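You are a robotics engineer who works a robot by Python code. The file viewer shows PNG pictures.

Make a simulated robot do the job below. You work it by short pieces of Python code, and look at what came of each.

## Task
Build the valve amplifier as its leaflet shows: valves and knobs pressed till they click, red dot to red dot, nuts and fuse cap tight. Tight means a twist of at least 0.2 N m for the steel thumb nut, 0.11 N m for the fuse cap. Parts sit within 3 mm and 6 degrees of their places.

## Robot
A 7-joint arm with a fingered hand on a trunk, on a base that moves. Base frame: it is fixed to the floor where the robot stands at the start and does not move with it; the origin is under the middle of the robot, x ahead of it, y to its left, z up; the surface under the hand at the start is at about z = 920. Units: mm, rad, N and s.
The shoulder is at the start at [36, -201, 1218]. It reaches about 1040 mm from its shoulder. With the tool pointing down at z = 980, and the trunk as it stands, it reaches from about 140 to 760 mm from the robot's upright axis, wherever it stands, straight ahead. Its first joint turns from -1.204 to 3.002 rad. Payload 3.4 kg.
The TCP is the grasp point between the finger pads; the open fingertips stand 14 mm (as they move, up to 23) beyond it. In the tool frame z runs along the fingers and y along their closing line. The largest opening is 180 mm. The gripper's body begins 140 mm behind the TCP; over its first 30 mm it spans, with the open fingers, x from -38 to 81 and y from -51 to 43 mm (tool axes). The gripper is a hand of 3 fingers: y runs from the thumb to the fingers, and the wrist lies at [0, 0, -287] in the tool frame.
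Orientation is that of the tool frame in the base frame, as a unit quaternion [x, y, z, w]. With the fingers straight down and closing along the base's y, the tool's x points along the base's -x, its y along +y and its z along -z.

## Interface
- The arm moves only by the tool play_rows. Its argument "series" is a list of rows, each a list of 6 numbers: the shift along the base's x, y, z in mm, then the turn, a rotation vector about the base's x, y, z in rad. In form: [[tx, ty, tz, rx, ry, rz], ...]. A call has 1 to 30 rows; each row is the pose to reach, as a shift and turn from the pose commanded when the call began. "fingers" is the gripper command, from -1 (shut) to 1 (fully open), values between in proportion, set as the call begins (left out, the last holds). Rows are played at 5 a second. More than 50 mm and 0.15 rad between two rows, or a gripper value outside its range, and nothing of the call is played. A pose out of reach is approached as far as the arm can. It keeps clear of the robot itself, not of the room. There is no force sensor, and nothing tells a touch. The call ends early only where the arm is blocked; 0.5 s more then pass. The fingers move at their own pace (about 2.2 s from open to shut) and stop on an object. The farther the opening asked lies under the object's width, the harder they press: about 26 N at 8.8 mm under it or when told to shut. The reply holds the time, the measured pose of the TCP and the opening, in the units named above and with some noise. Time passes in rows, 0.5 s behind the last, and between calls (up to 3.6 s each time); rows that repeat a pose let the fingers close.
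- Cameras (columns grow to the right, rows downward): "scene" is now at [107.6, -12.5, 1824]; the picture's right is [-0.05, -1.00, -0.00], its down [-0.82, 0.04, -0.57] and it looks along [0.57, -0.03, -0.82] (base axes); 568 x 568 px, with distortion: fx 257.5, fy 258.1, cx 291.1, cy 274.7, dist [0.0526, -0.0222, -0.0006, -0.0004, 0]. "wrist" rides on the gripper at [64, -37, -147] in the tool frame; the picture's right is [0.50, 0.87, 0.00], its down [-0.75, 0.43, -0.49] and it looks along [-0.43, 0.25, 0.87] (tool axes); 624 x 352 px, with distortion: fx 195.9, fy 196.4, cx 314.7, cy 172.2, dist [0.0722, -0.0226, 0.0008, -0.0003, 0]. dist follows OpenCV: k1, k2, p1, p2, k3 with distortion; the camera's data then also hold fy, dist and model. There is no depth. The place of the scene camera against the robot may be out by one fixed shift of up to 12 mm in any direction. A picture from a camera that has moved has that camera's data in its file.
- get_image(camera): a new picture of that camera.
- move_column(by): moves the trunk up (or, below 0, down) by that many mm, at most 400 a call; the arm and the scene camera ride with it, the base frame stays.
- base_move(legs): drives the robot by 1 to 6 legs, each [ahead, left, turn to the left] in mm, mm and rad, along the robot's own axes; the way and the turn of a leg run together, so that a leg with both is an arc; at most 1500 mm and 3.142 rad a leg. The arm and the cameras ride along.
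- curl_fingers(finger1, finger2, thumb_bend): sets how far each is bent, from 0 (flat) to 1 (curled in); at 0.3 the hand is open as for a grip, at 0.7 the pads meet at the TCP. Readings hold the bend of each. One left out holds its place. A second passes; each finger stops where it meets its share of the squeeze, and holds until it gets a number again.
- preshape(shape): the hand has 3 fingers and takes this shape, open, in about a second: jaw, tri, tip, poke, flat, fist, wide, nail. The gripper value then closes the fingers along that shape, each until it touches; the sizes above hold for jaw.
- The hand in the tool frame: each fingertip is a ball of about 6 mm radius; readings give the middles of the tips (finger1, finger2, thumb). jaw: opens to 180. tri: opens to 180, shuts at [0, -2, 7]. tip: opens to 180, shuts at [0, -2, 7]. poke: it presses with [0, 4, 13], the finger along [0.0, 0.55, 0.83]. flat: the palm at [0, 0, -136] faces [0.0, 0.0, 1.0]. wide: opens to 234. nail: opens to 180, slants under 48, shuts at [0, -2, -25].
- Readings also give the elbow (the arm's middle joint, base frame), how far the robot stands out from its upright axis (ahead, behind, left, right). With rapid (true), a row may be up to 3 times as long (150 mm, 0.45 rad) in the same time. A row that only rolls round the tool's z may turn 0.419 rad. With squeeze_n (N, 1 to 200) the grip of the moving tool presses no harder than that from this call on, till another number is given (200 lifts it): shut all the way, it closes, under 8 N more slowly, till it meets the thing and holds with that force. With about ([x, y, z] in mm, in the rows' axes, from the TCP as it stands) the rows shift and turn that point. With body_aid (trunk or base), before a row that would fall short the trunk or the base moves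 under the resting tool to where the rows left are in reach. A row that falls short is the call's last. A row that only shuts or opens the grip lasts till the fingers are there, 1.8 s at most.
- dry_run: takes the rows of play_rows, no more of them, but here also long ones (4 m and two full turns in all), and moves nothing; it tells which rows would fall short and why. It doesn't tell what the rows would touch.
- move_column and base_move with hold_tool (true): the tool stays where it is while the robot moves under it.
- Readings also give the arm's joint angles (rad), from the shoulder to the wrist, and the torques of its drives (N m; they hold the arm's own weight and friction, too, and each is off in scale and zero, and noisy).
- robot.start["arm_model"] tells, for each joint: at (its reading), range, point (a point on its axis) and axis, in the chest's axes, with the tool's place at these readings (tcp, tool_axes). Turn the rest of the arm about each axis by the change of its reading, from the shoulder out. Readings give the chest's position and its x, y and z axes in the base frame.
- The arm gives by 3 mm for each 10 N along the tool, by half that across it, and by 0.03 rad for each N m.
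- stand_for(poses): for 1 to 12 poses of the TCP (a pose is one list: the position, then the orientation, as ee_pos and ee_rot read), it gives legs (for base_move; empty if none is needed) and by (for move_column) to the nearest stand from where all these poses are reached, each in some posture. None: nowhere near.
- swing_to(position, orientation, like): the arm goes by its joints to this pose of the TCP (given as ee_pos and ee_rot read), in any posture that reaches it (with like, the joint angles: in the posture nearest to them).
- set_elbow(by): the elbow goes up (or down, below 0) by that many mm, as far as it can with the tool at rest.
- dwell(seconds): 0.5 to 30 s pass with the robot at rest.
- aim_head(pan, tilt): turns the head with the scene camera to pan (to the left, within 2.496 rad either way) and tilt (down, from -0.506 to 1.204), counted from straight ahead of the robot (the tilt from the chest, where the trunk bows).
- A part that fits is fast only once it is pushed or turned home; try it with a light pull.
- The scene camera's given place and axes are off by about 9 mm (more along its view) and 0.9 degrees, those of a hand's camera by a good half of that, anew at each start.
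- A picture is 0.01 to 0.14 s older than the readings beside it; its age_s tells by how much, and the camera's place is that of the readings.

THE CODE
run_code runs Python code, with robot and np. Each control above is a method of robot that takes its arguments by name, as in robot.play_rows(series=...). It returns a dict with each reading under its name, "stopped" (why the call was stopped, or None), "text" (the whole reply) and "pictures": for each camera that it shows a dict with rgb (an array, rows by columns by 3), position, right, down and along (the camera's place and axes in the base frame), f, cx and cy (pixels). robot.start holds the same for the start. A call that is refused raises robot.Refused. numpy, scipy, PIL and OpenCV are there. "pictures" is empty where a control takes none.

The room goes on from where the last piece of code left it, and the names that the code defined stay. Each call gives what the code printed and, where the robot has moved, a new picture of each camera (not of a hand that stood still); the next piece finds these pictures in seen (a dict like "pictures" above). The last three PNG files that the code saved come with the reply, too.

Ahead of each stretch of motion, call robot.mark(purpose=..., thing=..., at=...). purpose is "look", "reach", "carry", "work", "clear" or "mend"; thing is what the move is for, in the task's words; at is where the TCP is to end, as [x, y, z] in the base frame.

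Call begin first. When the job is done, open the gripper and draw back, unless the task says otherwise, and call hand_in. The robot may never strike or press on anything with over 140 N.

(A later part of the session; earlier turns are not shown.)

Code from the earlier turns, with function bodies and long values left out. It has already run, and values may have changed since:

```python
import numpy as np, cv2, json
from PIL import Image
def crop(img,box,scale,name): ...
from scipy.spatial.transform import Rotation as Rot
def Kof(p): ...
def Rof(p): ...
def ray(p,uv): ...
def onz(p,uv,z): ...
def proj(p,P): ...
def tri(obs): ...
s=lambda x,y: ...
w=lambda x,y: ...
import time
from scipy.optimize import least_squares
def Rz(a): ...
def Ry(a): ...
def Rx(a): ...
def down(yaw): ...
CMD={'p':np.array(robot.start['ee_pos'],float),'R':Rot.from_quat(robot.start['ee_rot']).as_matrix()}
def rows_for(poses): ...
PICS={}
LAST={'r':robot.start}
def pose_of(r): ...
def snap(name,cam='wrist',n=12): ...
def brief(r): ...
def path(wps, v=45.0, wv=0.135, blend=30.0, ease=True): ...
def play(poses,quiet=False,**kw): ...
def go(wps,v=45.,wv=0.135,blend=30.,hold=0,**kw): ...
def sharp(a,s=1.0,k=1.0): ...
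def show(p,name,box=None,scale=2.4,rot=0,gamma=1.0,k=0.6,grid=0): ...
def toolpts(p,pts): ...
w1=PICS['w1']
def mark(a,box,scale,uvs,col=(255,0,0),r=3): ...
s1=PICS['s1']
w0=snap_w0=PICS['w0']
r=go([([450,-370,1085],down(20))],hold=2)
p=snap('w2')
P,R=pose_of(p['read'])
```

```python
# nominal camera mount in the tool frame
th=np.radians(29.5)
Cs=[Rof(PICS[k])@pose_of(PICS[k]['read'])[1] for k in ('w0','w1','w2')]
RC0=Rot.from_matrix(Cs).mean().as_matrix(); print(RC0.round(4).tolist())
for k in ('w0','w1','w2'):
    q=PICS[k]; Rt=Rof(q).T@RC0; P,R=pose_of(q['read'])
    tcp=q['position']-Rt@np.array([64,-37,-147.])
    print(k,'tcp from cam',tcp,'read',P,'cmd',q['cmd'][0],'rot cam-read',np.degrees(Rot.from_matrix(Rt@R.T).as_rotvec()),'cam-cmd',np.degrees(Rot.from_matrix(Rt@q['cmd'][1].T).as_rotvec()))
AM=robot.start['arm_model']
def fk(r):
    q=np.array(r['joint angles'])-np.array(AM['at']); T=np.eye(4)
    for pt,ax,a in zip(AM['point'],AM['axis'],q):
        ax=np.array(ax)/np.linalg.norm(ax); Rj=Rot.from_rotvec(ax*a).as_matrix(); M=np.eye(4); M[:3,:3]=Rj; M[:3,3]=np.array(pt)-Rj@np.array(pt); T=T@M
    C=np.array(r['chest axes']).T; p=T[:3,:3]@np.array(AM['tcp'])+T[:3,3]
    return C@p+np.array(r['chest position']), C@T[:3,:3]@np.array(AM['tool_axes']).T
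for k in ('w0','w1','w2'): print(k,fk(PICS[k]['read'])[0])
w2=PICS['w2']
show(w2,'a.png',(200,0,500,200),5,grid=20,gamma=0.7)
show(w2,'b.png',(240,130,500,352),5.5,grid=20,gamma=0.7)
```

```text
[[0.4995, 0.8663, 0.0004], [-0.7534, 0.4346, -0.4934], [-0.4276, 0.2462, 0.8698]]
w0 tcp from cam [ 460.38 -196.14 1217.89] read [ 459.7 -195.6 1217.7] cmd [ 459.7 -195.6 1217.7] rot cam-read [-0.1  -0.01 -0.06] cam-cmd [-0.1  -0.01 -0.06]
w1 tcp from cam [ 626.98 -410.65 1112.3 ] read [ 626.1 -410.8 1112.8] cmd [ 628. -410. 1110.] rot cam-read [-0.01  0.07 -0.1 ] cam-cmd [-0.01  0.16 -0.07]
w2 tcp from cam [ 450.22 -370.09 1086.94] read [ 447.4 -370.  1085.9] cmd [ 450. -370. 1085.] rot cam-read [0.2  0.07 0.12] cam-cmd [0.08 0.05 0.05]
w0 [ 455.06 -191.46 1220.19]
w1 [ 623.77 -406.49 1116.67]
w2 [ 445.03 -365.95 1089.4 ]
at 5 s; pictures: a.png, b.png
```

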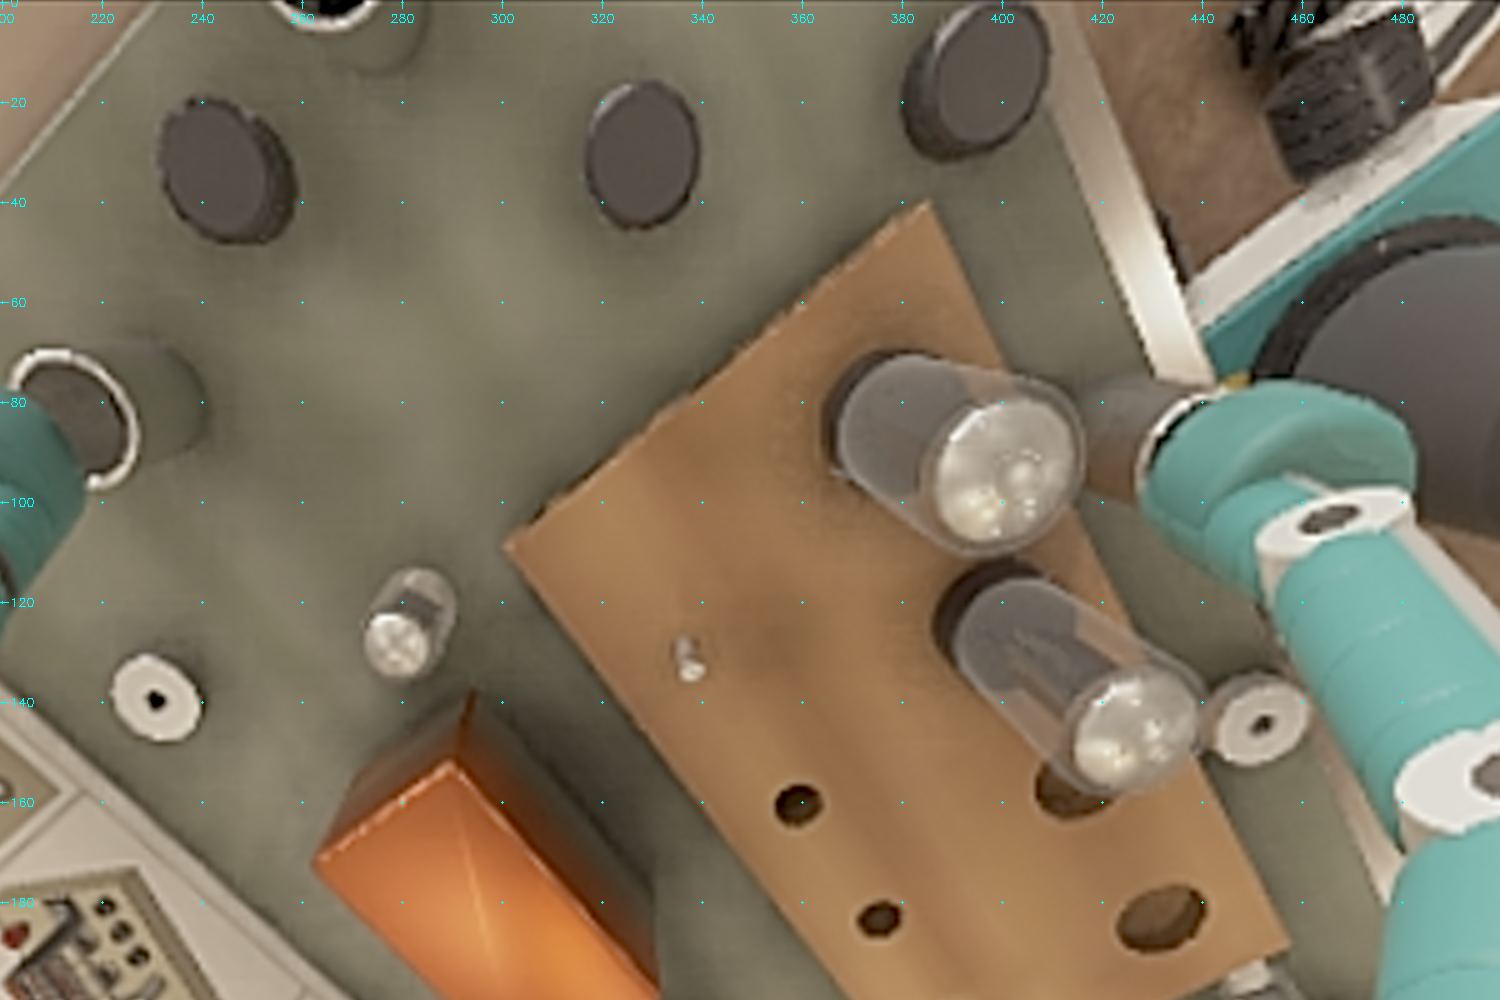

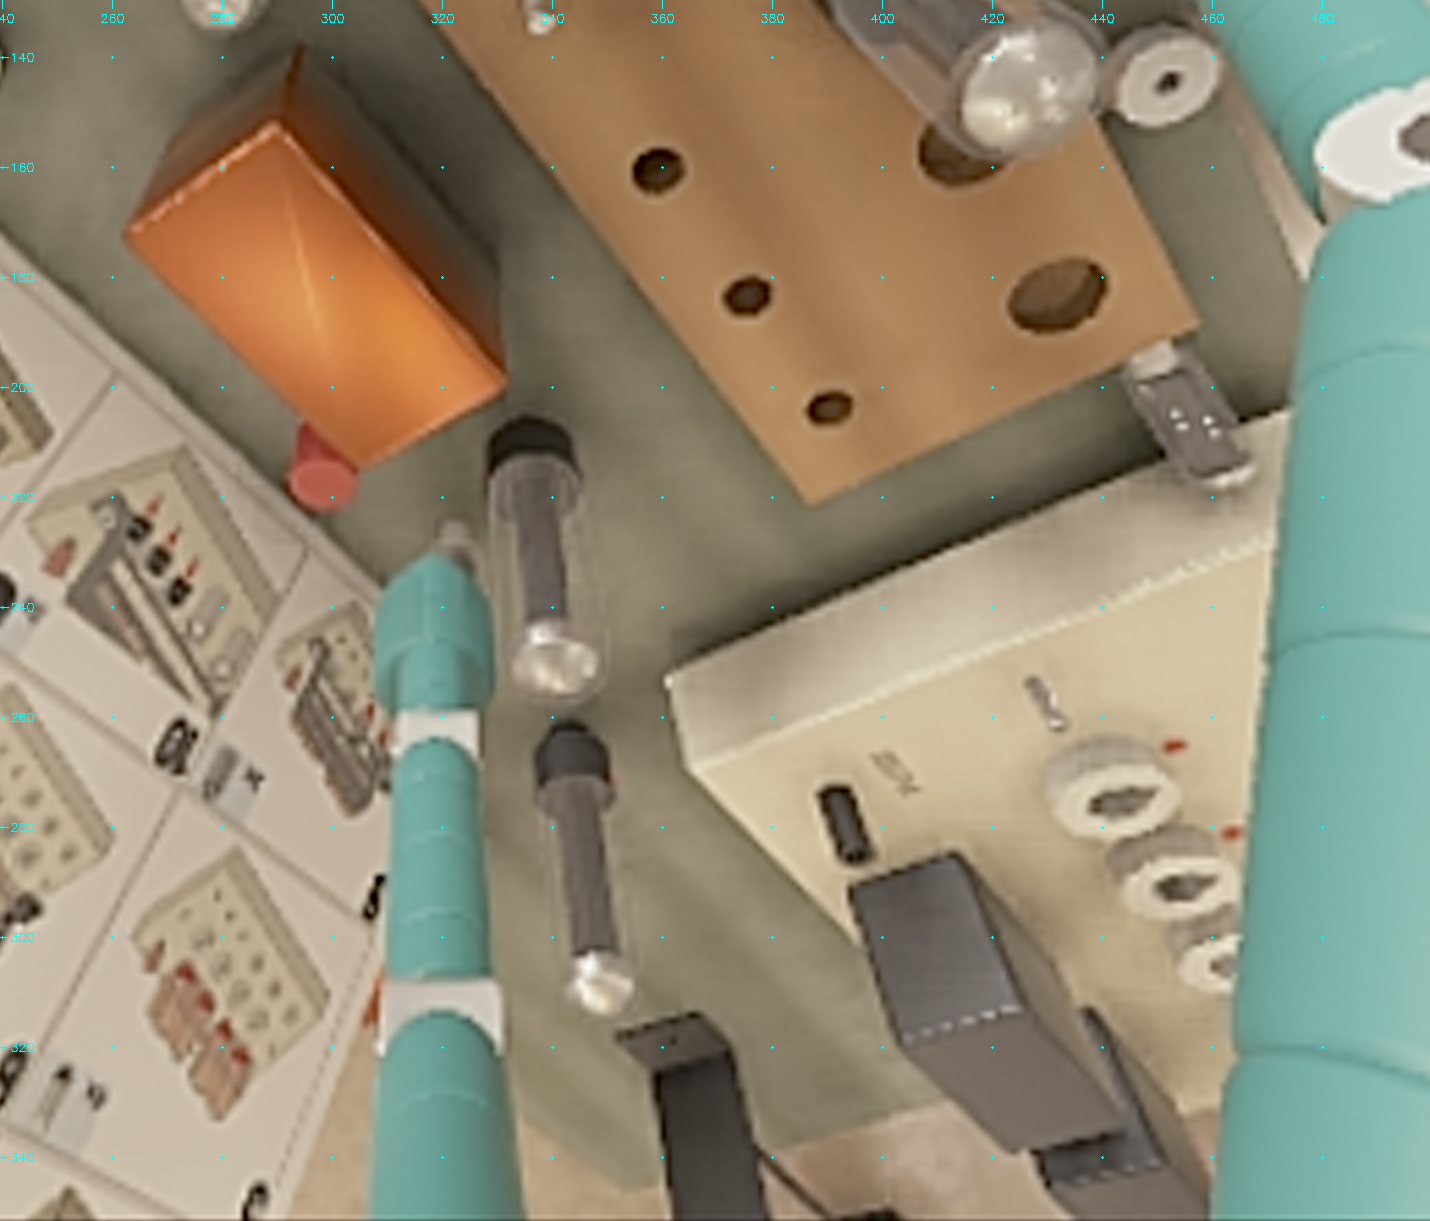

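```python
CAM0=np.array([64,-37,-147.])
def tool_of(p):
    Rt=Rof(p).T@RC0; return np.array(p['position'])-Rt@CAM0,Rt
def now():
    return tool_of(robot.get_image(camera='wrist')['pictures']['wrist'])
def brief(r):
    p,R=now(); e=Rot.from_matrix(R@CMD['R'].T).as_rotvec()
    print('t',r['t'],'stop',r['stopped'],'tcp',p,'dp',p-CMD['p'],'drot',np.degrees(e),'w',r['width'],'bend',r['bend'])
    print('   tips',r['fingertips'],'q',r['joint angles'],'tau',r['joint torques'],'roll',r.get("joints allow a turn about the tool's z of"))
robot.mark(purpose='look',thing='chassis',at=[430,0,1095])
r=go([([430,0,1095],down(100))],hold=2)
p=snap('w3'); snap('s3','scene'); show(p,'a.png',grid=0)
```

```text
t 8.9 stop None tcp [ 426.73    1.68 1094.9 ] dp [-3.27  1.68 -0.1 ] drot [ 0.05  0.19 -0.06] w 180.2 bend [0.3, 0.3, 0.3]
   tips [[82.9, 47.7, 6.9], [-83.4, 48.6, 7.2], [0.0, -96.6, 7.5]] q [1.936, 0.464, -1.515, 1.773, -1.257, 1.703, 1.164] tau [21.15, -0.33, 10.1, -2.18, 0.78, -0.19, -0.04] roll [1.92, -4.189]
at 9 s; pictures: scene, wrist, a.png
```

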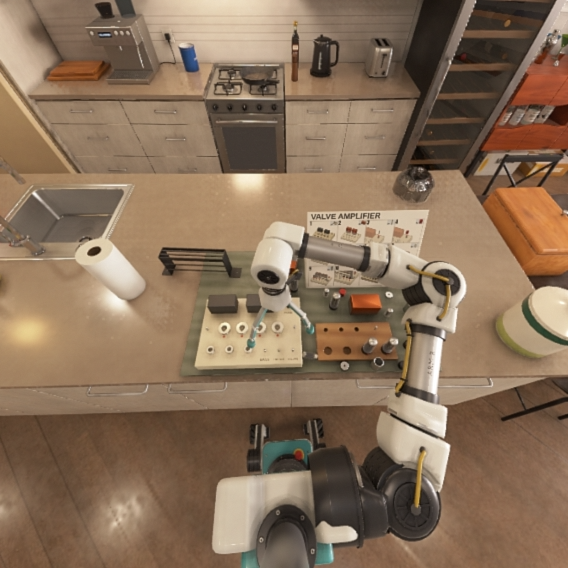

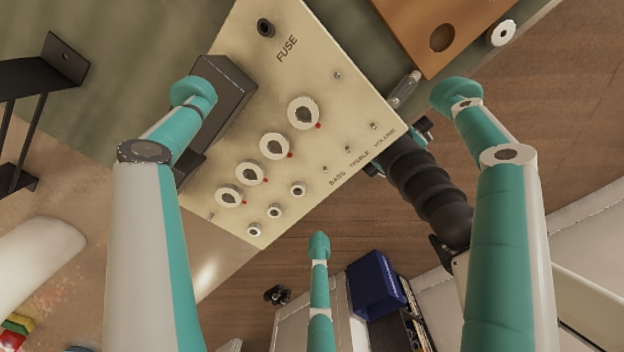

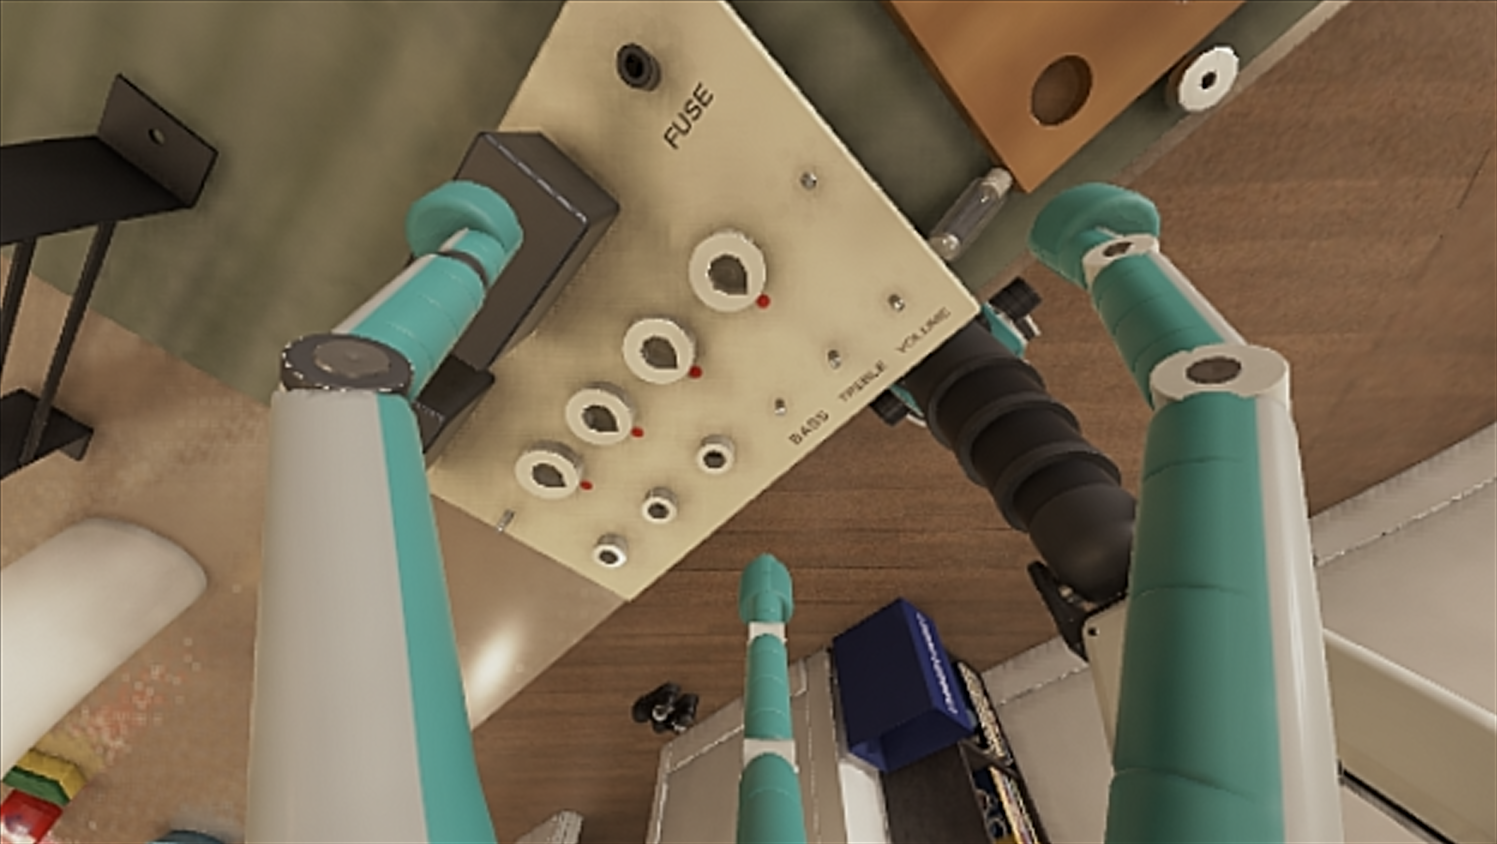

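```python
robot.mark(purpose='look',thing='transformers',at=[545,125,1100])
r=go([([545,125,1100],down(180))],hold=2)
p=snap('w4'); snap('s4','scene'); show(p,'a.png',grid=0)
```

```text
t 11.9 stop None tcp [ 545.47  126.45 1099.7 ] dp [ 0.47  1.45 -0.3 ] drot [0.38 0.21 0.03] w 180.2 bend [0.3, 0.3, 0.3]
   tips [[82.9, 47.7, 6.9], [-83.4, 48.6, 7.2], [0.0, -96.6, 7.5]] q [1.862, 0.07, -1.468, 1.127, -1.4, 1.777, -0.482] tau [24.59, 1.09, 9.94, -0.65, 0.86, -0.27, -0.09] roll [3.491, -2.443]
at 12 s; pictures: scene, wrist, a.png
```

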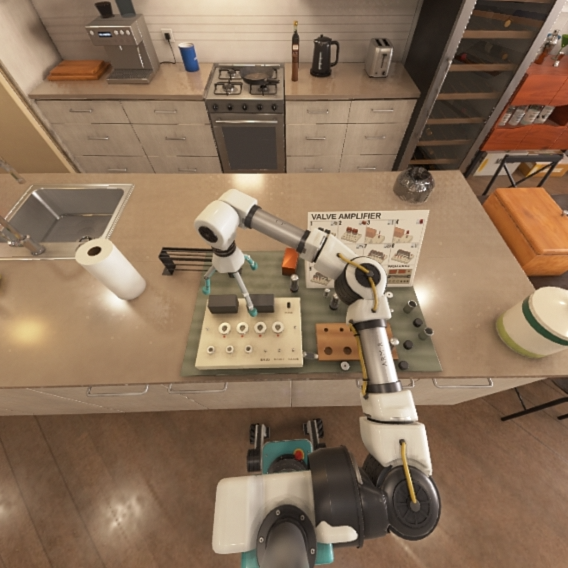

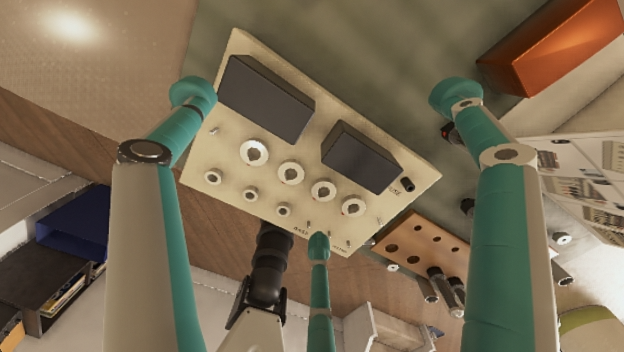

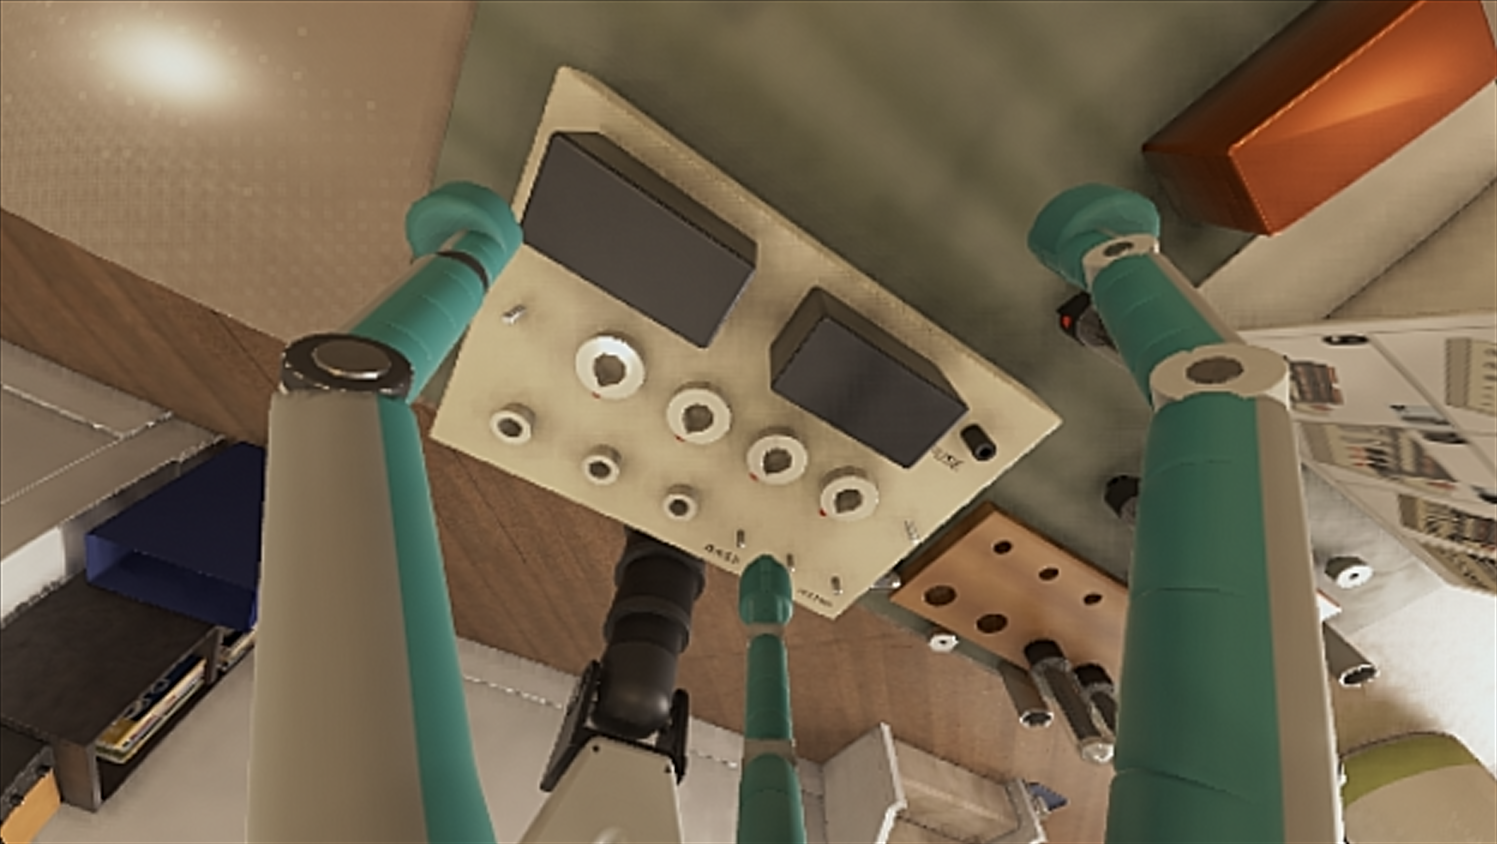

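```python
def Z(x0,y0,s): return lambda x,y:(x0+(x+.5)/s-.5,y0+(y+.5)/s-.5)
f24=Z(0,0,2.4); a0=Z(120,0,7); b0=Z(290,0,7); c0=Z(280,150,7); a2=Z(200,0,5); b2=Z(240,130,5.5)
OBS={'w0':{'d4':b0(866,987),'d3':b0(1012,1090),'d2':b0(1149,1187),'d1':b0(1278,1278),'s4':b0(813,1066),'s3':b0(962,1168),'s2':b0(1100,1261),
 'h1':b0(315,724),'h2':b0(155,609),'h3':a0(1172,484),'H1':b0(484,469),'H2':b0(282,303),'nutF':b0(455,133),'rBL':b0(360,861),'rFL':b0(664,441),'rBR':a0(694,264),
 'cFR':b0(935,511),'cBR':b0(345,1214),'lfBL':a0(1344,1243),'lfBR':a0(36,522),'cageR':c0(666,626)},
 'w2':{'d4':b2(1174,746),'d3':b2(1232,833),'s4':b2(1117,802),'s3':b2(1180,886),'h1':b2(829,408),'h2':b2(748,297),'h3':b2(658,170),'H1':b2(1058,294),'nutF':b2(1168,81),'nutB':a2(156,700),
 'rBL':b2(809,506),'rFL':b2(1199,323),'rBR':a2(505,545),'cBR':b2(692,770),'lfBR':f24(374,234),'cageR':b2(675,1040)},
 'w3':{'d4':f24(763,301),'d3':f24(695,372),'d2':f24(637,433),'d1':f24(586,485),'s4':f24(726,272),'s3':f24(657,351),'s2':f24(598,418),'s1':f24(546,475),'t3':f24(714,459),'t2':f24(658,510),'t1':f24(609,556),
 'H1':f24(1061,90),'nutF':f24(1208,78),'rFL':f24(1028,192),'cFR':f24(981,310),'cFL':f24(628,600),'cageR':f24(156,135)},
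 'w4':{'s1':f24(609,368),'s2':f24(698,416),'s3':f24(777,459),'s4':f24(849,498),'t1':f24(510,427),'t2':f24(600,469),'t3':f24(678,507),'H1':f24(940,595),'H2':f24(991,623),'h1':f24(1002,547),'h2':f24(1048,573),'h3':f24(1092,599),
 'nutF':f24(942,641),'nutB':f24(1354,574),'rBL':f24(988,503),'rFL':f24(891,598),'cFL':f24(430,437),'cFR':f24(835,617),'cBR':f24(1060,422)},
 'w1':{}}
HE=np.zeros(6)  # camera mount error: shift in tool axes, turn in camera axes
def cam(p,he=None,dp=None):
    he=HE if he is None else he
    if p['rgb'].shape[0]==568: return p
    Pt,Rt=tool_of(p)
    if dp is not None: Pt=Pt+dp[:3]; Rt=Rot.from_rotvec(dp[3:]).as_matrix()@Rt
    Rc=Rot.from_rotvec(he[3:]).as_matrix()@RC0@Rt.T
    q=dict(p); q['position']=Pt+Rt@(CAM0+he[:3]); q['right'],q['down'],q['along']=Rc; return q
def ba(OBS,verbose=True):
    names=sorted({n for o in OBS.values() for n in o if sum(n in oo for oo in OBS.values())>1})
    X0=np.array([tri([(cam(PICS[k]),o[n]) for k,o in OBS.items() if n in o])[0] for n in names])
    def res(x):
        X=x[6:].reshape(-1,3); out=[]
        for k,o in OBS.items():
            ns=[n for n in o if n in names]
            if ns: out.append((proj(cam(PICS[k],x[:6]),X[[names.index(n) for n in ns]]).reshape(-1,2)-np.array([o[n] for n in ns])).ravel()/0.3)
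        return np.r_[np.concatenate(out),x[:3]/4,x[3:6]/0.008]
    s=least_squares(res,np.r_[HE,X0.ravel()],loss='soft_l1',x_scale=np.r_[1,1,1,.002,.002,.002,np.ones(X0.size)])
    cov=np.linalg.inv(s.jac.T@s.jac)
    print('HE',s.x[:3],np.degrees(s.x[3:6]),'sd',np.sqrt(np.diag(cov))[:3],np.degrees(np.sqrt(np.diag(cov))[3:6]),'rms px',np.sqrt(np.mean(s.fun[:-6]**2))*.3)
    X=dict(zip(names,s.x[6:].reshape(-1,3)))
    if verbose:
        for n in names: print(n,X[n],{k:np.round(proj(cam(PICS[k],s.x[:6]),X[n])-o[n],1).tolist() for k,o in OBS.items() if n in o})
    return s.x[:6],X
HE,PT=ba(OBS)
```

```text
HE [-3.61 -4.41 -0.73] [0.58 0.08 0.6 ] sd [0.97 0.45 4.1 ] [0.1  0.11 0.05] rms px 0.42987820177063607
H1 [ 374.12 -160.64  948.99] {'w0': [0.4, 0.0], 'w2': [-0.1, -0.1], 'w3': [-0.2, -0.2], 'w4': [-0.1, 1.2]}
H2 [ 371.02 -226.44  946.18] {'w0': [0.0, -0.0], 'w4': [0.0, -0.0]}
cBR [566.47 -77.3  981.89] {'w0': [0.7, 0.2], 'w2': [0.1, -0.7], 'w4': [0.3, -0.0]}
cFL [346.54 267.54 982.5 ] {'w3': [0.0, 0.1], 'w4': [0.0, -0.0]}
cFR [329.99 -67.25 982.42] {'w0': [0.0, -0.1], 'w3': [-0.2, -0.7], 'w4': [-1.0, 1.6]}
cageR [718.84 160.46 941.55] {'w0': [0.6, -0.8], 'w2': [0.2, -0.2], 'w3': [-0.2, -0.1]}
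d1 [434.91 179.45 990.19] {'w0': [-0.2, -0.1], 'w3': [-0.0, 0.2]}
d2 [431.95 123.09 988.22] {'w0': [0.1, 0.0], 'w3': [-0.0, -0.1]}
d3 [429.2   65.18 986.8 ] {'w0': [0.3, 0.1], 'w2': [-0.0, -0.0], 'w3': [0.0, -0.2]}
d4 [426.32   6.45 986.01] {'w0': [0.6, 0.1], 'w2': [0.1, -0.1], 'w3': [-0.0, -0.3]}
h1 [ 449.64 -163.34  947.93] {'w0': [0.5, 0.3], 'w2': [-0.0, -0.4], 'w4': [0.1, 0.1]}
h2 [ 447.23 -218.47  947.47] {'w0': [0.4, 0.4], 'w2': [-0.1, -0.6], 'w4': [0.1, 0.2]}
h3 [ 444.63 -273.73  947.97] {'w0': [0.2, 0.2], 'w2': [0.0, -0.3], 'w4': [0.1, 0.1]}
lfBR [ 612.21 -530.7   939.61] {'w0': [0.0, -0.0], 'w2': [-0.0, 0.0]}
nutB [ 578.82 -427.88  945.88] {'w2': [-0.0, 0.0], 'w4': [-0.0, 0.0]}
nutF [ 323.14 -208.48  948.12] {'w0': [0.3, -0.1], 'w2': [-0.3, -0.0], 'w3': [-0.1, 0.0], 'w4': [0.3, 1.6]}
rBL [ 476.67 -125.32  942.13] {'w0': [1.6, 0.8], 'w2': [-0.1, -1.5], 'w4': [0.1, 0.1]}
rBR [ 463.8  -395.05  948.07] {'w0': [-0.2, 0.4], 'w2': [0.3, -0.2]}
rFL [ 346.48 -124.71  949.67] {'w0': [0.1, 0.0], 'w2': [-0.3, -0.0], 'w3': [-0.0, -0.1], 'w4': [-0.6, 1.3]}
s1 [459.67 185.56 993.21] {'w3': [-0.0, -0.0], 'w4': [-0.0, 0.0]}
s2 [457.05 125.86 993.48] {'w0': [-0.1, -0.1], 'w3': [-0.1, -0.1], 'w4': [-0.2, 0.2]}
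s3 [454.54  65.66 994.91] {'w0': [0.1, 0.2], 'w2': [-0.7, -1.0], 'w3': [-0.1, 0.3], 'w4': [0.0, 0.9]}
s4 [452.17   5.95 994.5 ] {'w0': [0.3, 0.7], 'w2': [-0.6, -1.1], 'w3': [-0.0, 0.1], 'w4': [0.0, 0.8]}
t1 [388.91 223.44 992.6 ] {'w3': [-0.0, -0.1], 'w4': [-0.1, 0.1]}
t2 [387.08 163.2  993.4 ] {'w3': [-0.0, -0.1], 'w4': [-0.1, 0.1]}
t3 [384.05 104.11 993.51] {'w3': [-0.0, -0.1], 'w4': [-0.1, 0.1]}
at 12 s; pictures: none, as the robot has not moved
```

```python
w4=snap('w4',n=30); w3=PICS['w3']
show(w3,'a.png',(190,80,420,260),6.5,grid=20,k=0.3)
show(w4,'b.png',(175,20,450,265),5.5,grid=20,k=0.3)
show(w3,'c.png',(220,0,540,115),4.8,grid=20,k=0.3,gamma=0.7)
```

```text
at 12 s; pictures: a.png, b.png, c.png
```

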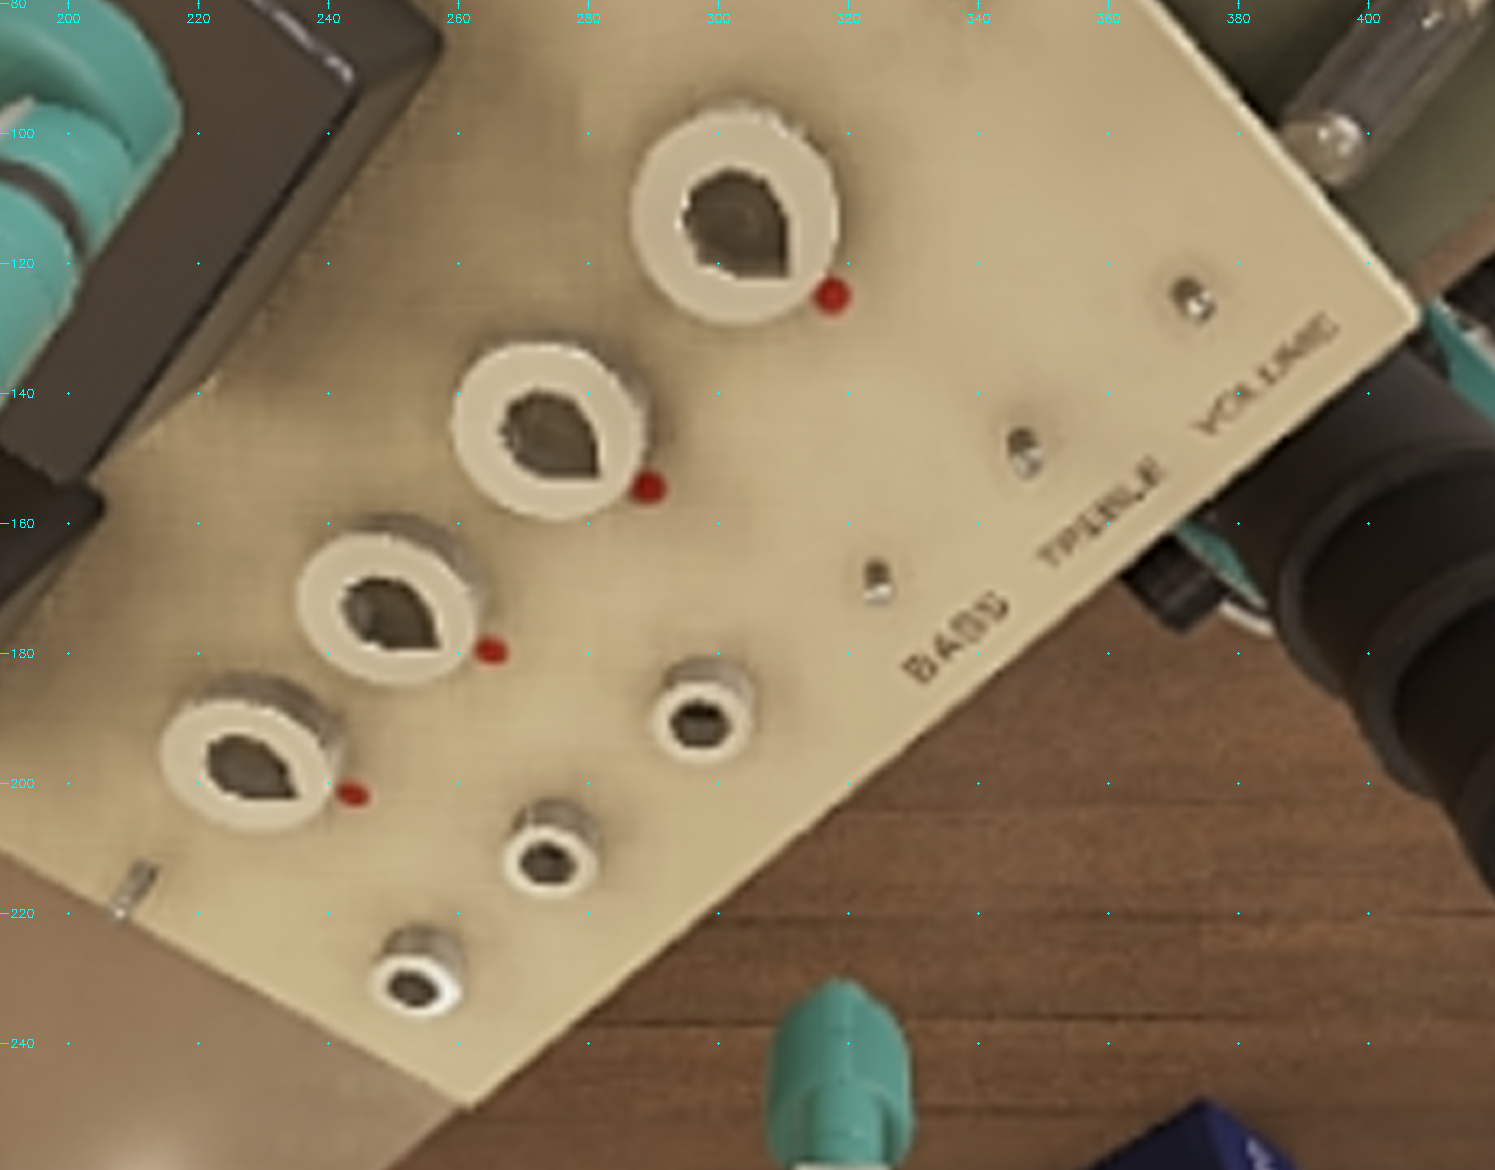

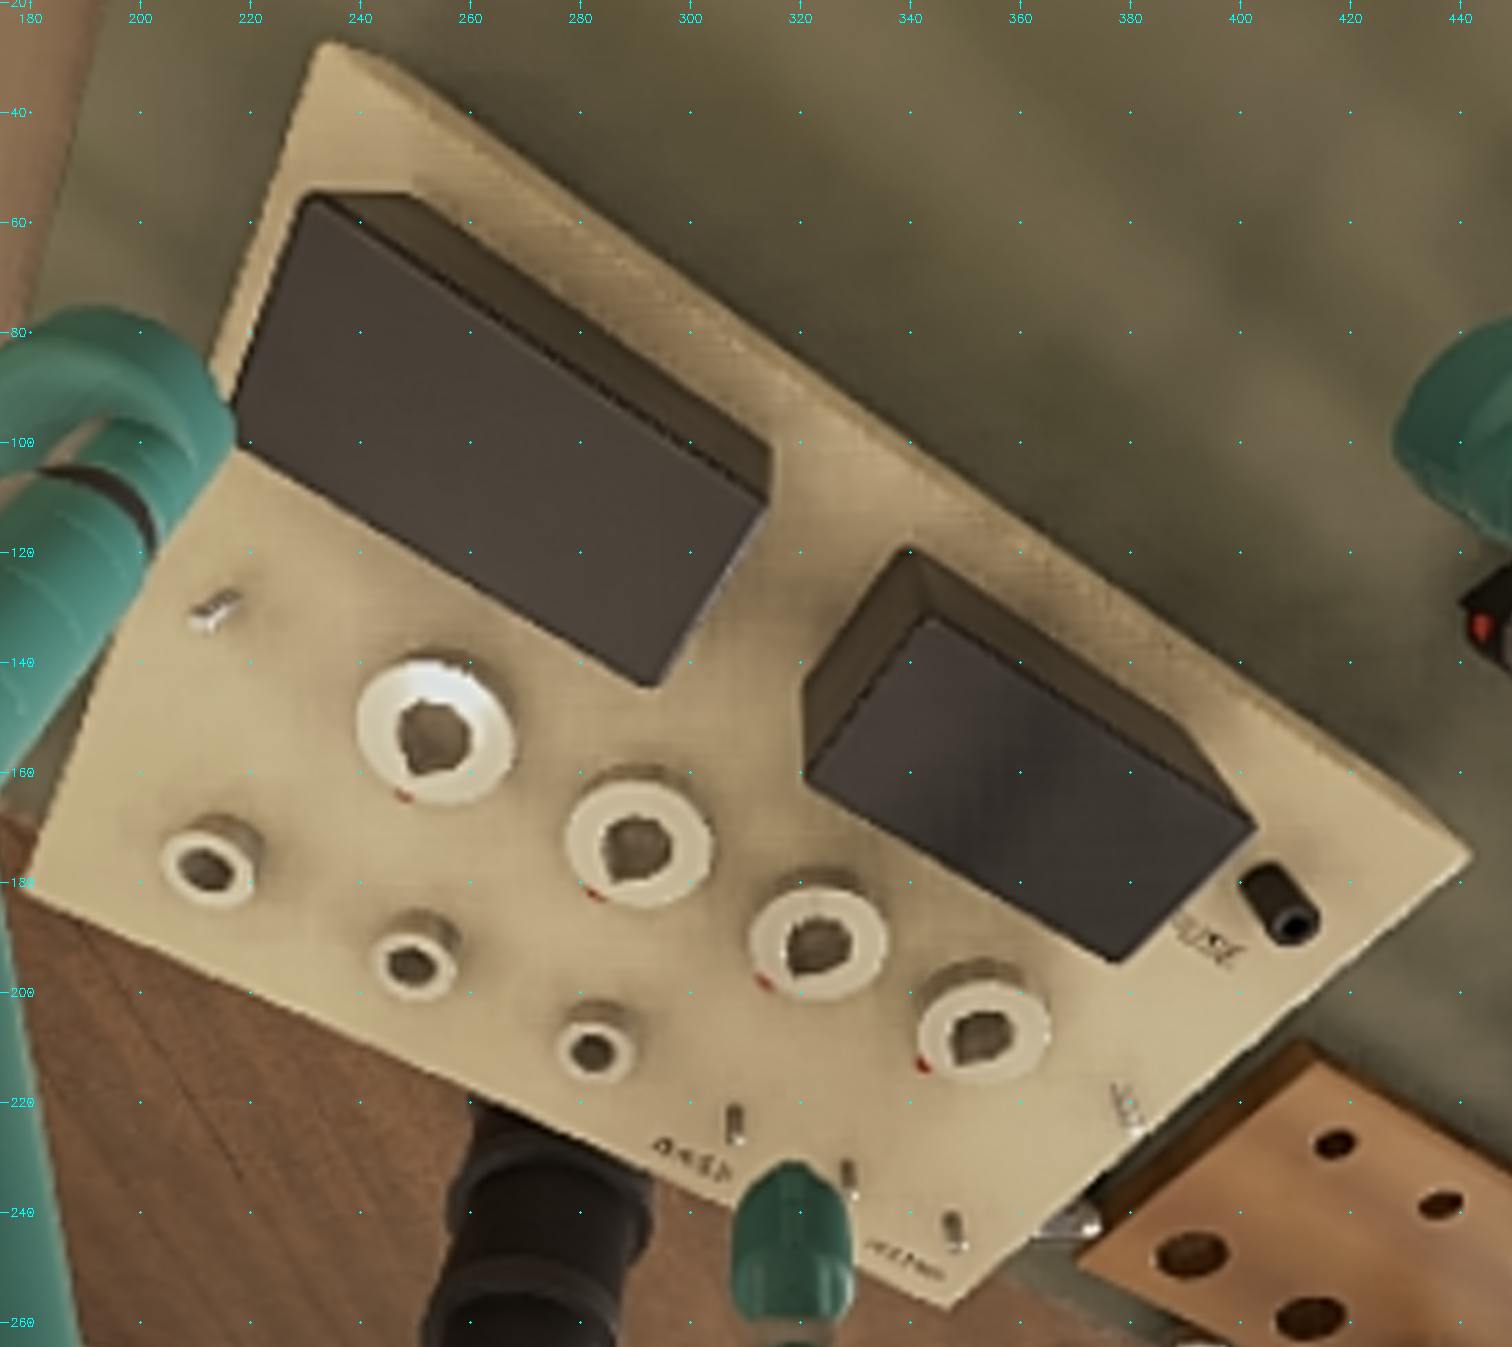

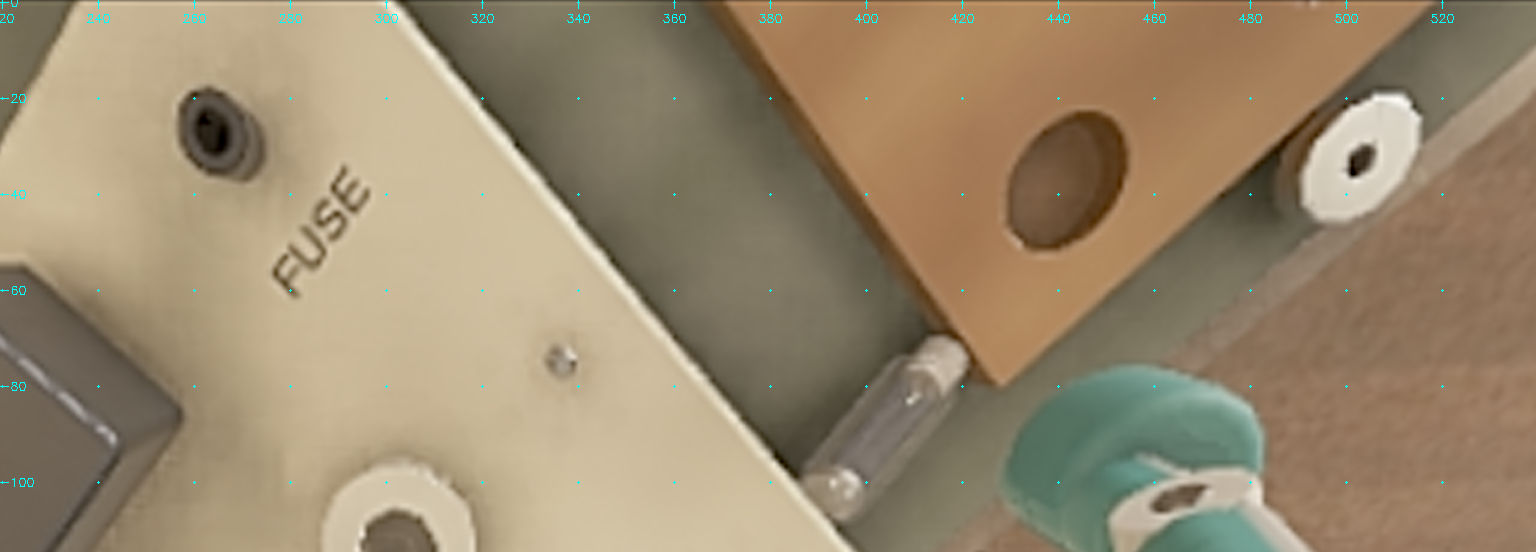

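```python
from scipy.ndimage import map_coordinates, gaussian_filter1d
def fproj(c,P):
    X=(np.atleast_2d(P)-c['position'])@np.array([c['right'],c['down'],c['along']]).T
    x=X[:,0]/X[:,2]; y=X[:,1]/X[:,2]; k1,k2,p1,p2,k3=c['dist']; r2=x*x+y*y; d=1+k1*r2+k2*r2*r2
    return np.c_[c['f']*(x*d+2*p1*x*y+p2*(r2+2*x*x))+c['cx'],c['fy']*(y*d+p1*(r2+2*y*y)+2*p2*x*y)+c['cy']]
FM=np.zeros((352,624),np.uint8)
for poly in ([(100,352),(110,165),(114,140),(138,135),(170,105),(165,85),(190,72),(220,90),(206,125),(176,170),(210,352)],
             [(303,352),(304,240),(318,227),(333,240),(337,352)],[(458,352),(475,165),(450,122),(426,103),(430,80),(460,73),(486,85),(487,104),(520,140),(540,148),(563,352)]):
    cv2.fillPoly(FM,[np.array(poly,np.int32)],1)
FM=cv2.dilate(FM,np.ones((5,5),np.uint8))
for k in ('w0','w1','w2','w3','w4'): PICS[k]['mask']=FM
def circ(c,r,a0=0,a1=360,n=24,R=None):
    a=np.radians(np.linspace(a0,a1,n,endpoint=(a1-a0)%360!=0)); L=np.c_[r*np.cos(a),r*np.sin(a),0*a]
    return np.array(c)+(L if R is None else L@R.T)
def line(a,b,n=14,m=0.08): t=np.linspace(m,1-m,n)[:,None]; return np.array(a)*(1-t)+np.array(b)*t
def find_edges(p,uv,rng=2.5,thr=4.,pol=0,chan=None):
    t=np.gradient(uv,axis=0); t/=np.linalg.norm(t,axis=1)[:,None]+1e-9; n=np.c_[-t[:,1],t[:,0]]
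    s=np.arange(-rng-1.5,rng+1.51,0.25); img=p['f32']; H,W=img.shape[:2]
    prof=0
    for o in (-0.7,0,0.7):
        xy=uv[:,None,:]+n[:,None,:]*s[None,:,None]+o*t[:,None,:]
        prof=prof+cv2.remap(img,xy[...,0].astype(np.float32),xy[...,1].astype(np.float32),cv2.INTER_CUBIC,borderMode=cv2.BORDER_REPLICATE)/3
    g=gaussian_filter1d(prof,2.0,axis=1,order=1)*4
    if chan is not None: gm=g@np.array(chan,float); gm=np.abs(gm) if pol==0 else np.maximum(gm*pol,0)
    elif pol: gm=np.maximum(g.mean(2)*pol,0)
    else: gm=np.linalg.norm(g,axis=2)/3**.5
    ok=np.zeros(len(uv),bool); e=uv.copy(); st=np.zeros(len(uv))
    for i in range(len(uv)):
        x,y=int(round(uv[i,0])),int(round(uv[i,1]))
        if not(3<=x<W-3 and 3<=y<H-3) or ('mask' in p and p['mask'][y,x]): continue
        v=gm[i]; pk=[j for j in range(6,len(s)-6) if v[j]>=v[j-1] and v[j]>v[j+1] and v[j]>thr]
        if not pk: continue
        j=max(pk,key=lambda j:v[j]*np.exp(-.5*(s[j]/rng)**2)); d=(v[j-1]-v[j+1])/(2*(v[j-1]-2*v[j]+v[j+1]))
        e[i]=uv[i]+n[i]*(s[j]+d*.25); ok[i]=True; st[i]=v[j]
    return e,n,ok,st
def camP(k,P):
    he=np.array([P.get('he%d'%i,HE[i]*(1 if i<3 else 180/np.pi)) for i in range(6)]); he[3:]*=np.pi/180
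    dp=np.array([P.get(k+'_%d'%i,0.) for i in range(6)]); dp[3:]*=np.pi/180
    c=cam(PICS[k],he,dp)
    if 'df' in P: c['f']=c['f']*(1+P['df']/100); c['fy']=c['fy']*(1+P['df']/100)
    return c
def fit(P,free,curves,views,prior={},rngs=(2.5,1.5,1.2),thr=4.,verbose=True,extra=None):
    # curves(P,k,campos) -> dict name -> Nx3 or (Nx3,opts)
    P=dict(P)
    def get(P,k):
        c=camP(k,P); d=curves(P,k,c['position']); return c,{n:(v if isinstance(v,tuple) else (v,{})) for n,v in d.items()}
    for rng in rngs:
        M={}
        for k in views:
            c,d=get(P,k)
            for n,(X,o) in d.items():
                if ((X-c['position'])@c['along']).min()<20: continue
                e,nn,ok,st=find_edges(PICS[k],fproj(c,X),rng,o.get('thr',thr),o.get('pol',0),o.get('chan'))
                if ok.sum()>=2: M[k,n]=(e,nn,ok,o.get('w',1.))
        def res(x,split=False):
            Q=dict(P); Q.update(zip(free,x)); out={}
            for k in views:
                c,d=get(Q,k)
                for n,(X,o) in d.items():
                    if (k,n) in M:
                        e,nn,ok,w=M[k,n]; out[k,n]=((fproj(c,X)-e)*nn).sum(1)[ok]*(1 if split else w/0.3)
            if split: return out
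            pr=[(Q[n]-m)/s for n,(m,s) in prior.items()]
            return np.r_[np.concatenate(list(out.values())),pr,extra(Q) if extra else []]
        s=least_squares(res,[P[n] for n in free],loss='soft_l1',max_nfev=30,diff_step=None)
        P.update(zip(free,map(float,s.x)))
    sd=np.sqrt(np.diag(np.linalg.pinv(s.jac.T@s.jac))); R=res(s.x,True); allr=np.concatenate(list(R.values()))
    if verbose: print('n',len(allr),'mad px %.2f'%(1.48*np.median(abs(allr))),' '.join('%s=%.2f(%.2f)'%(n,P[n],d) for n,d in zip(free,sd)))
    fit.M=M; fit.R=R; fit.get=get
    return P
def overlay(P,curves,k,box,scale,name=None,edges=True,gamma=0.8,grid=0):
    p=PICS[k]; a=show(p,None,box,scale,k=0.3,gamma=gamma,grid=grid); c=camP(k,P); box=box or (0,0)
    for n,v in curves(P,k,c['position']).items():
        X=v[0] if isinstance(v,tuple) else v
        if ((X-c['position'])@c['along']).min()<20: continue
        mark(a,box,scale,np.clip(fproj(c,X),-999,1999),(0,255,0),1 if scale<5 else 2)
        if edges and hasattr(fit,'M') and (k,n) in fit.M: e,_,ok,_=fit.M[k,n]; mark(a,box,scale,e[ok],(255,0,255),1)
    if name: Image.fromarray(a).save(name)
    return a
def frame(x,y,yaw):
    c,s=np.cos(np.radians(yaw)),np.sin(np.radians(yaw))
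    def f(L):
        L=np.array(L,float); return np.stack([x+c*L[...,0]-s*L[...,1],y+s*L[...,0]+c*L[...,1],L[...,2]],-1)
    return f
def boxsil(f,u,v,a,b,z0,z1,cp,name,skip=(),n=12):
    # silhouette edges of an upright box as seen from cp
    C=[(u+a,v+b),(u-a,v+b),(u-a,v-b),(u+a,v-b)]; T=[f([*c,z1]) for c in C]; B=[f([*c,z0]) for c in C]; ctr=f([u,v,z1]); vis=[]; d={}
    for i in range(4):
        m=(T[i]+T[(i+1)%4])/2; vis.append((cp-m)[:2]@(m-ctr)[:2]>0)
    for i in range(4):
        j=(i+1)%4
        d[name+('b' if vis[i] else 't')+str(i)]=line(B[i],B[j],n) if vis[i] else line(T[i],T[j],n)
        if vis[i]!=vis[i-1]: d[name+'v'+str(i)]=line(B[i],T[i],6,0.15)
    return {k:x for k,x in d.items() if k[len(name):] not in skip}
for nm,pts in {'T2top':[(Z(175,20,5.5)(x,y)) for x,y in [(932,617),(1257,826),(1119,965),(805,778)]],'T1top':[(Z(175,20,5.5)(x,y)) for x,y in [(312,192),(772,503),(653,690)]]}.items():
    for z in (1030,1035,1040): print(nm,z,[onz(cam(w4),q,z)[:2].round(1).tolist() for q in pts])
print(tri([(cam(w4),Z(175,20,5.5)(1119,965)),(cam(PICS['w0']),c0(820,262)),(cam(PICS['w2']),b2(1020,1010)),(cam(w3),Z(190,80,6.5)(356,82))]))
print(tri([(cam(w4),Z(175,20,5.5)(1294,926)),(cam(w3),Z(220,0,4.8)(211,130)),(cam(PICS['w2']),b2(857,853))]))
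```

```text
T2top 1030 [[559.0, 103.9], [555.9, 12.7], [509.4, 13.7], [513.8, 107.0]]
T2top 1035 [[560.1, 105.3], [557.0, 16.2], [511.7, 17.3], [515.9, 108.4]]
T2top 1040 [[561.2, 106.8], [558.2, 19.7], [513.9, 20.8], [518.0, 109.8]]
T1top 1030 [[565.4, 237.0], [561.9, 144.0], [515.0, 146.2]]
T1top 1035 [[566.4, 235.4], [562.9, 144.6], [517.1, 146.7]]
T1top 1040 [[567.3, 233.8], [563.9, 145.1], [519.2, 147.2]]
(array([ 512.43,   17.4 , 1036.67]), [0.9, 1.7, 2.6, 1.2])
(array([ 531.86,  -34.99, 1004.89]), [0.4, 0.8, 0.7])
at 12 s; pictures: none, as the robot has not moved
```

```python
G={'cx':455.8,'cy':95.8,'cyaw':-2.4,'zc':984.,'zs':994.,'Rs':19.,'Rh':8.3,'pitch':60.,'ut':-70.,'vt':65.,'zt':994.,'Rth':5.5,'Rt':11.,'ud':-26.,'Rd':3.2,
 'uF':-119.,'uB':118.,'vL':168.,'vR':-168.,'uT':80.,'vT1':98.,'vT2':-30.,'aT':23.,'bT':45.5,'zT':1036.,'uf':81.5,'vf':-127.5,'zf':1005.,'Rf':5.5,
 'rx':447.2,'ry':-218.5,'ryaw':-2.6,'zr':947.5,'rp':55.,'rh':5.8,'ruH':-75.5,'rvH':55.,'rpH':66.,'rH':11.5,'ruB':25.,'ruF':-105.,'rvL':90.,'rvR':-177.}
for i in range(6): G['he%d'%i]=float(HE[i]*(1 if i<3 else 180/np.pi))
def chassis_curves(P,k,cp,only=None):
    f=frame(P['cx'],P['cy'],P['cyaw']); d={}
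    for i in range(4):
        v=(1.5-i)*P['pitch']
        d['sh%d'%(i+1)]=f(circ([0,v,P['zs']],P['Rh'],-105,105,14))
        c=f([0,v,P['zs']]); az=np.degrees(np.arctan2(*(c-cp)[[1,0]]))
        d['so%d'%(i+1)]=(circ(c,P['Rs'],az-80,az+80,14),{'w':0.7,'thr':2.5})
        d['d%d'%(i+1)]=(f(circ([P['ud'],v,P['zc']],P['Rd'],n=10)),{'chan':[0,1,0]})
    for i in range(3):
        d['th%d'%(i+1)]=f(circ([P['ut'],P['vt']+(1-i)*P['pitch'],P['zt']],P['Rth'],n=16))
    d.update(boxsil(f,P['uT'],P['vT1'],P['aT'],P['bT'],P['zc'],P['zT'],cp,'T1'))
    d.update(boxsil(f,P['uT'],P['vT2'],P['aT'],P['bT'],P['zc'],P['zT'],cp,'T2'))
    z=P['zc']
    d['cF']=f(line([P['uF'],P['vL'],z],[P['uF'],P['vR'],z],24)); d['cL']=f(line([P['uF'],P['vL'],z],[P['uB'],P['vL'],z],16))
    d['cB']=f(line([P['uB'],P['vL'],z],[P['uB'],P['vR'],z],24)); d['cR']=f(line([P['uF'],P['vR'],z],[P['uB'],P['vR'],z],16))
    return d
def rack_curves(P,k,cp):
    f=frame(P['rx'],P['ry'],P['ryaw']); d={}; z=P['zr']
    for i in range(3): d['h%d'%(i+1)]=f(circ([0,(1-i)*P['rp'],z],P['rh'],n=14))
    for i in range(2): d['H%d'%(i+1)]=f(circ([P['ruH'],P['rvH']-i*P['rpH'],z],P['rH'],n=20))
    d['rF']=f(line([P['ruF'],P['rvL'],z],[P['ruF'],P['rvL']-100,z],12)); d['rB']=f(line([P['ruB'],P['rvL'],z],[P['ruB'],P['rvR'],z],20))
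    d['rL']=f(line([P['ruF'],P['rvL'],z],[P['ruB'],P['rvL'],z],12)); d['rR']=f(line([P['ruF'],P['rvR'],z],[P['ruB'],P['rvR'],z],12))
    return d
SKIP={'w0':['cF','cL','cR','th','T1v','T1b','rR','cB'],'w2':['th','cF','cL','cR','T1','sh1','so1','d1','d2','H2','so2','sh2','rR','T2b','cB','so3'],
      'w3':['T1','cR','rL','h','H2','rB','rR','cB'],'w4':['d','cB','rL','rB','rR']}
def allc(P,k,cp):
    d=chassis_curves(P,k,cp); d.update(rack_curves(P,k,cp))
    return {n:v for n,v in d.items() if not any(n.startswith(s) for s in SKIP.get(k,[]))}
V=['w0','w2','w3','w4']
free=[n for n in G if n not in('uf','vf','zf','Rf','Rt','uB','rvR')]
pr={'he0':(0,4),'he1':(0,4),'he2':(0,1.0),'he3':(0,.5),'he4':(0,.5),'he5':(0,.5)}
t0=time.time(); G1=fit(G,free,allc,V,pr); print(time.time()-t0)
for k in V: print(k,{n:round(float(np.mean(v)),2) for (kk,n),v in fit.R.items() if kk==k and abs(np.mean(v))>0.25})
overlay(G1,allc,'w3',(180,0,520,260),4.4,'a.png'); overlay(G1,allc,'w4',(170,15,480,285),4.6,'b.png'); overlay(G1,allc,'w0',(210,0,490,250),5,'c.png')
```

```text
n 1210 mad px 0.24 cx=456.16(0.08) cy=96.13(0.07) cyaw=-2.44(0.03) zc=980.81(1.12) zs=992.92(1.12) Rs=19.76(0.08) Rh=9.41(0.06) pitch=60.14(0.06) ut=-72.06(0.17) vt=65.00(0.13) zt=993.52(1.13) Rth=6.90(0.06) ud=-25.64(0.14) Rd=3.73(0.09) uF=-119.49(0.17) vL=169.25(0.19) vR=-168.85(0.25) uT=82.14(0.11) vT1=100.28(0.12) vT2=-29.81(0.11) aT=23.25(0.06) bT=45.79(0.08) zT=1035.62(1.13) rx=447.48(0.12) ry=-219.07(0.15) ryaw=-2.47(0.06) zr=946.64(1.13) rp=55.36(0.18) rh=7.36(0.09) ruH=-75.35(0.15) rvH=54.69(0.22) rpH=66.17(0.24) rH=14.05(0.06) ruB=25.03(0.15) ruF=-105.56(0.16) rvL=90.30(0.55) he0=-1.51(0.26) he1=-4.99(0.17) he2=-0.38(1.10) he3=0.79(0.03) he4=0.25(0.04) he5=0.81(0.02)
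22.28178596496582
w0 {'T1t0': -0.34, 'T1t3': -0.34, 'T2t3': -0.36, 'T2v3': -0.25, 'rL': -0.71}
w2 {'sh3': -0.38, 'd3': -0.74, 'so4': -0.83, 'T2v1': 0.84, 'T2t3': -0.53, 'rF': -0.71, 'rL': 0.84}
w3 {'T2b1': -0.71, 'T2b2': -0.68, 'T2t3': 0.65, 'T2v3': 0.48}
w4 {'T1v0': 0.89, 'T2t1': 0.25, 'T2v1': 0.37, 'T2t2': 0.43}
at 12 s; pictures: a.png, b.png, c.png
```

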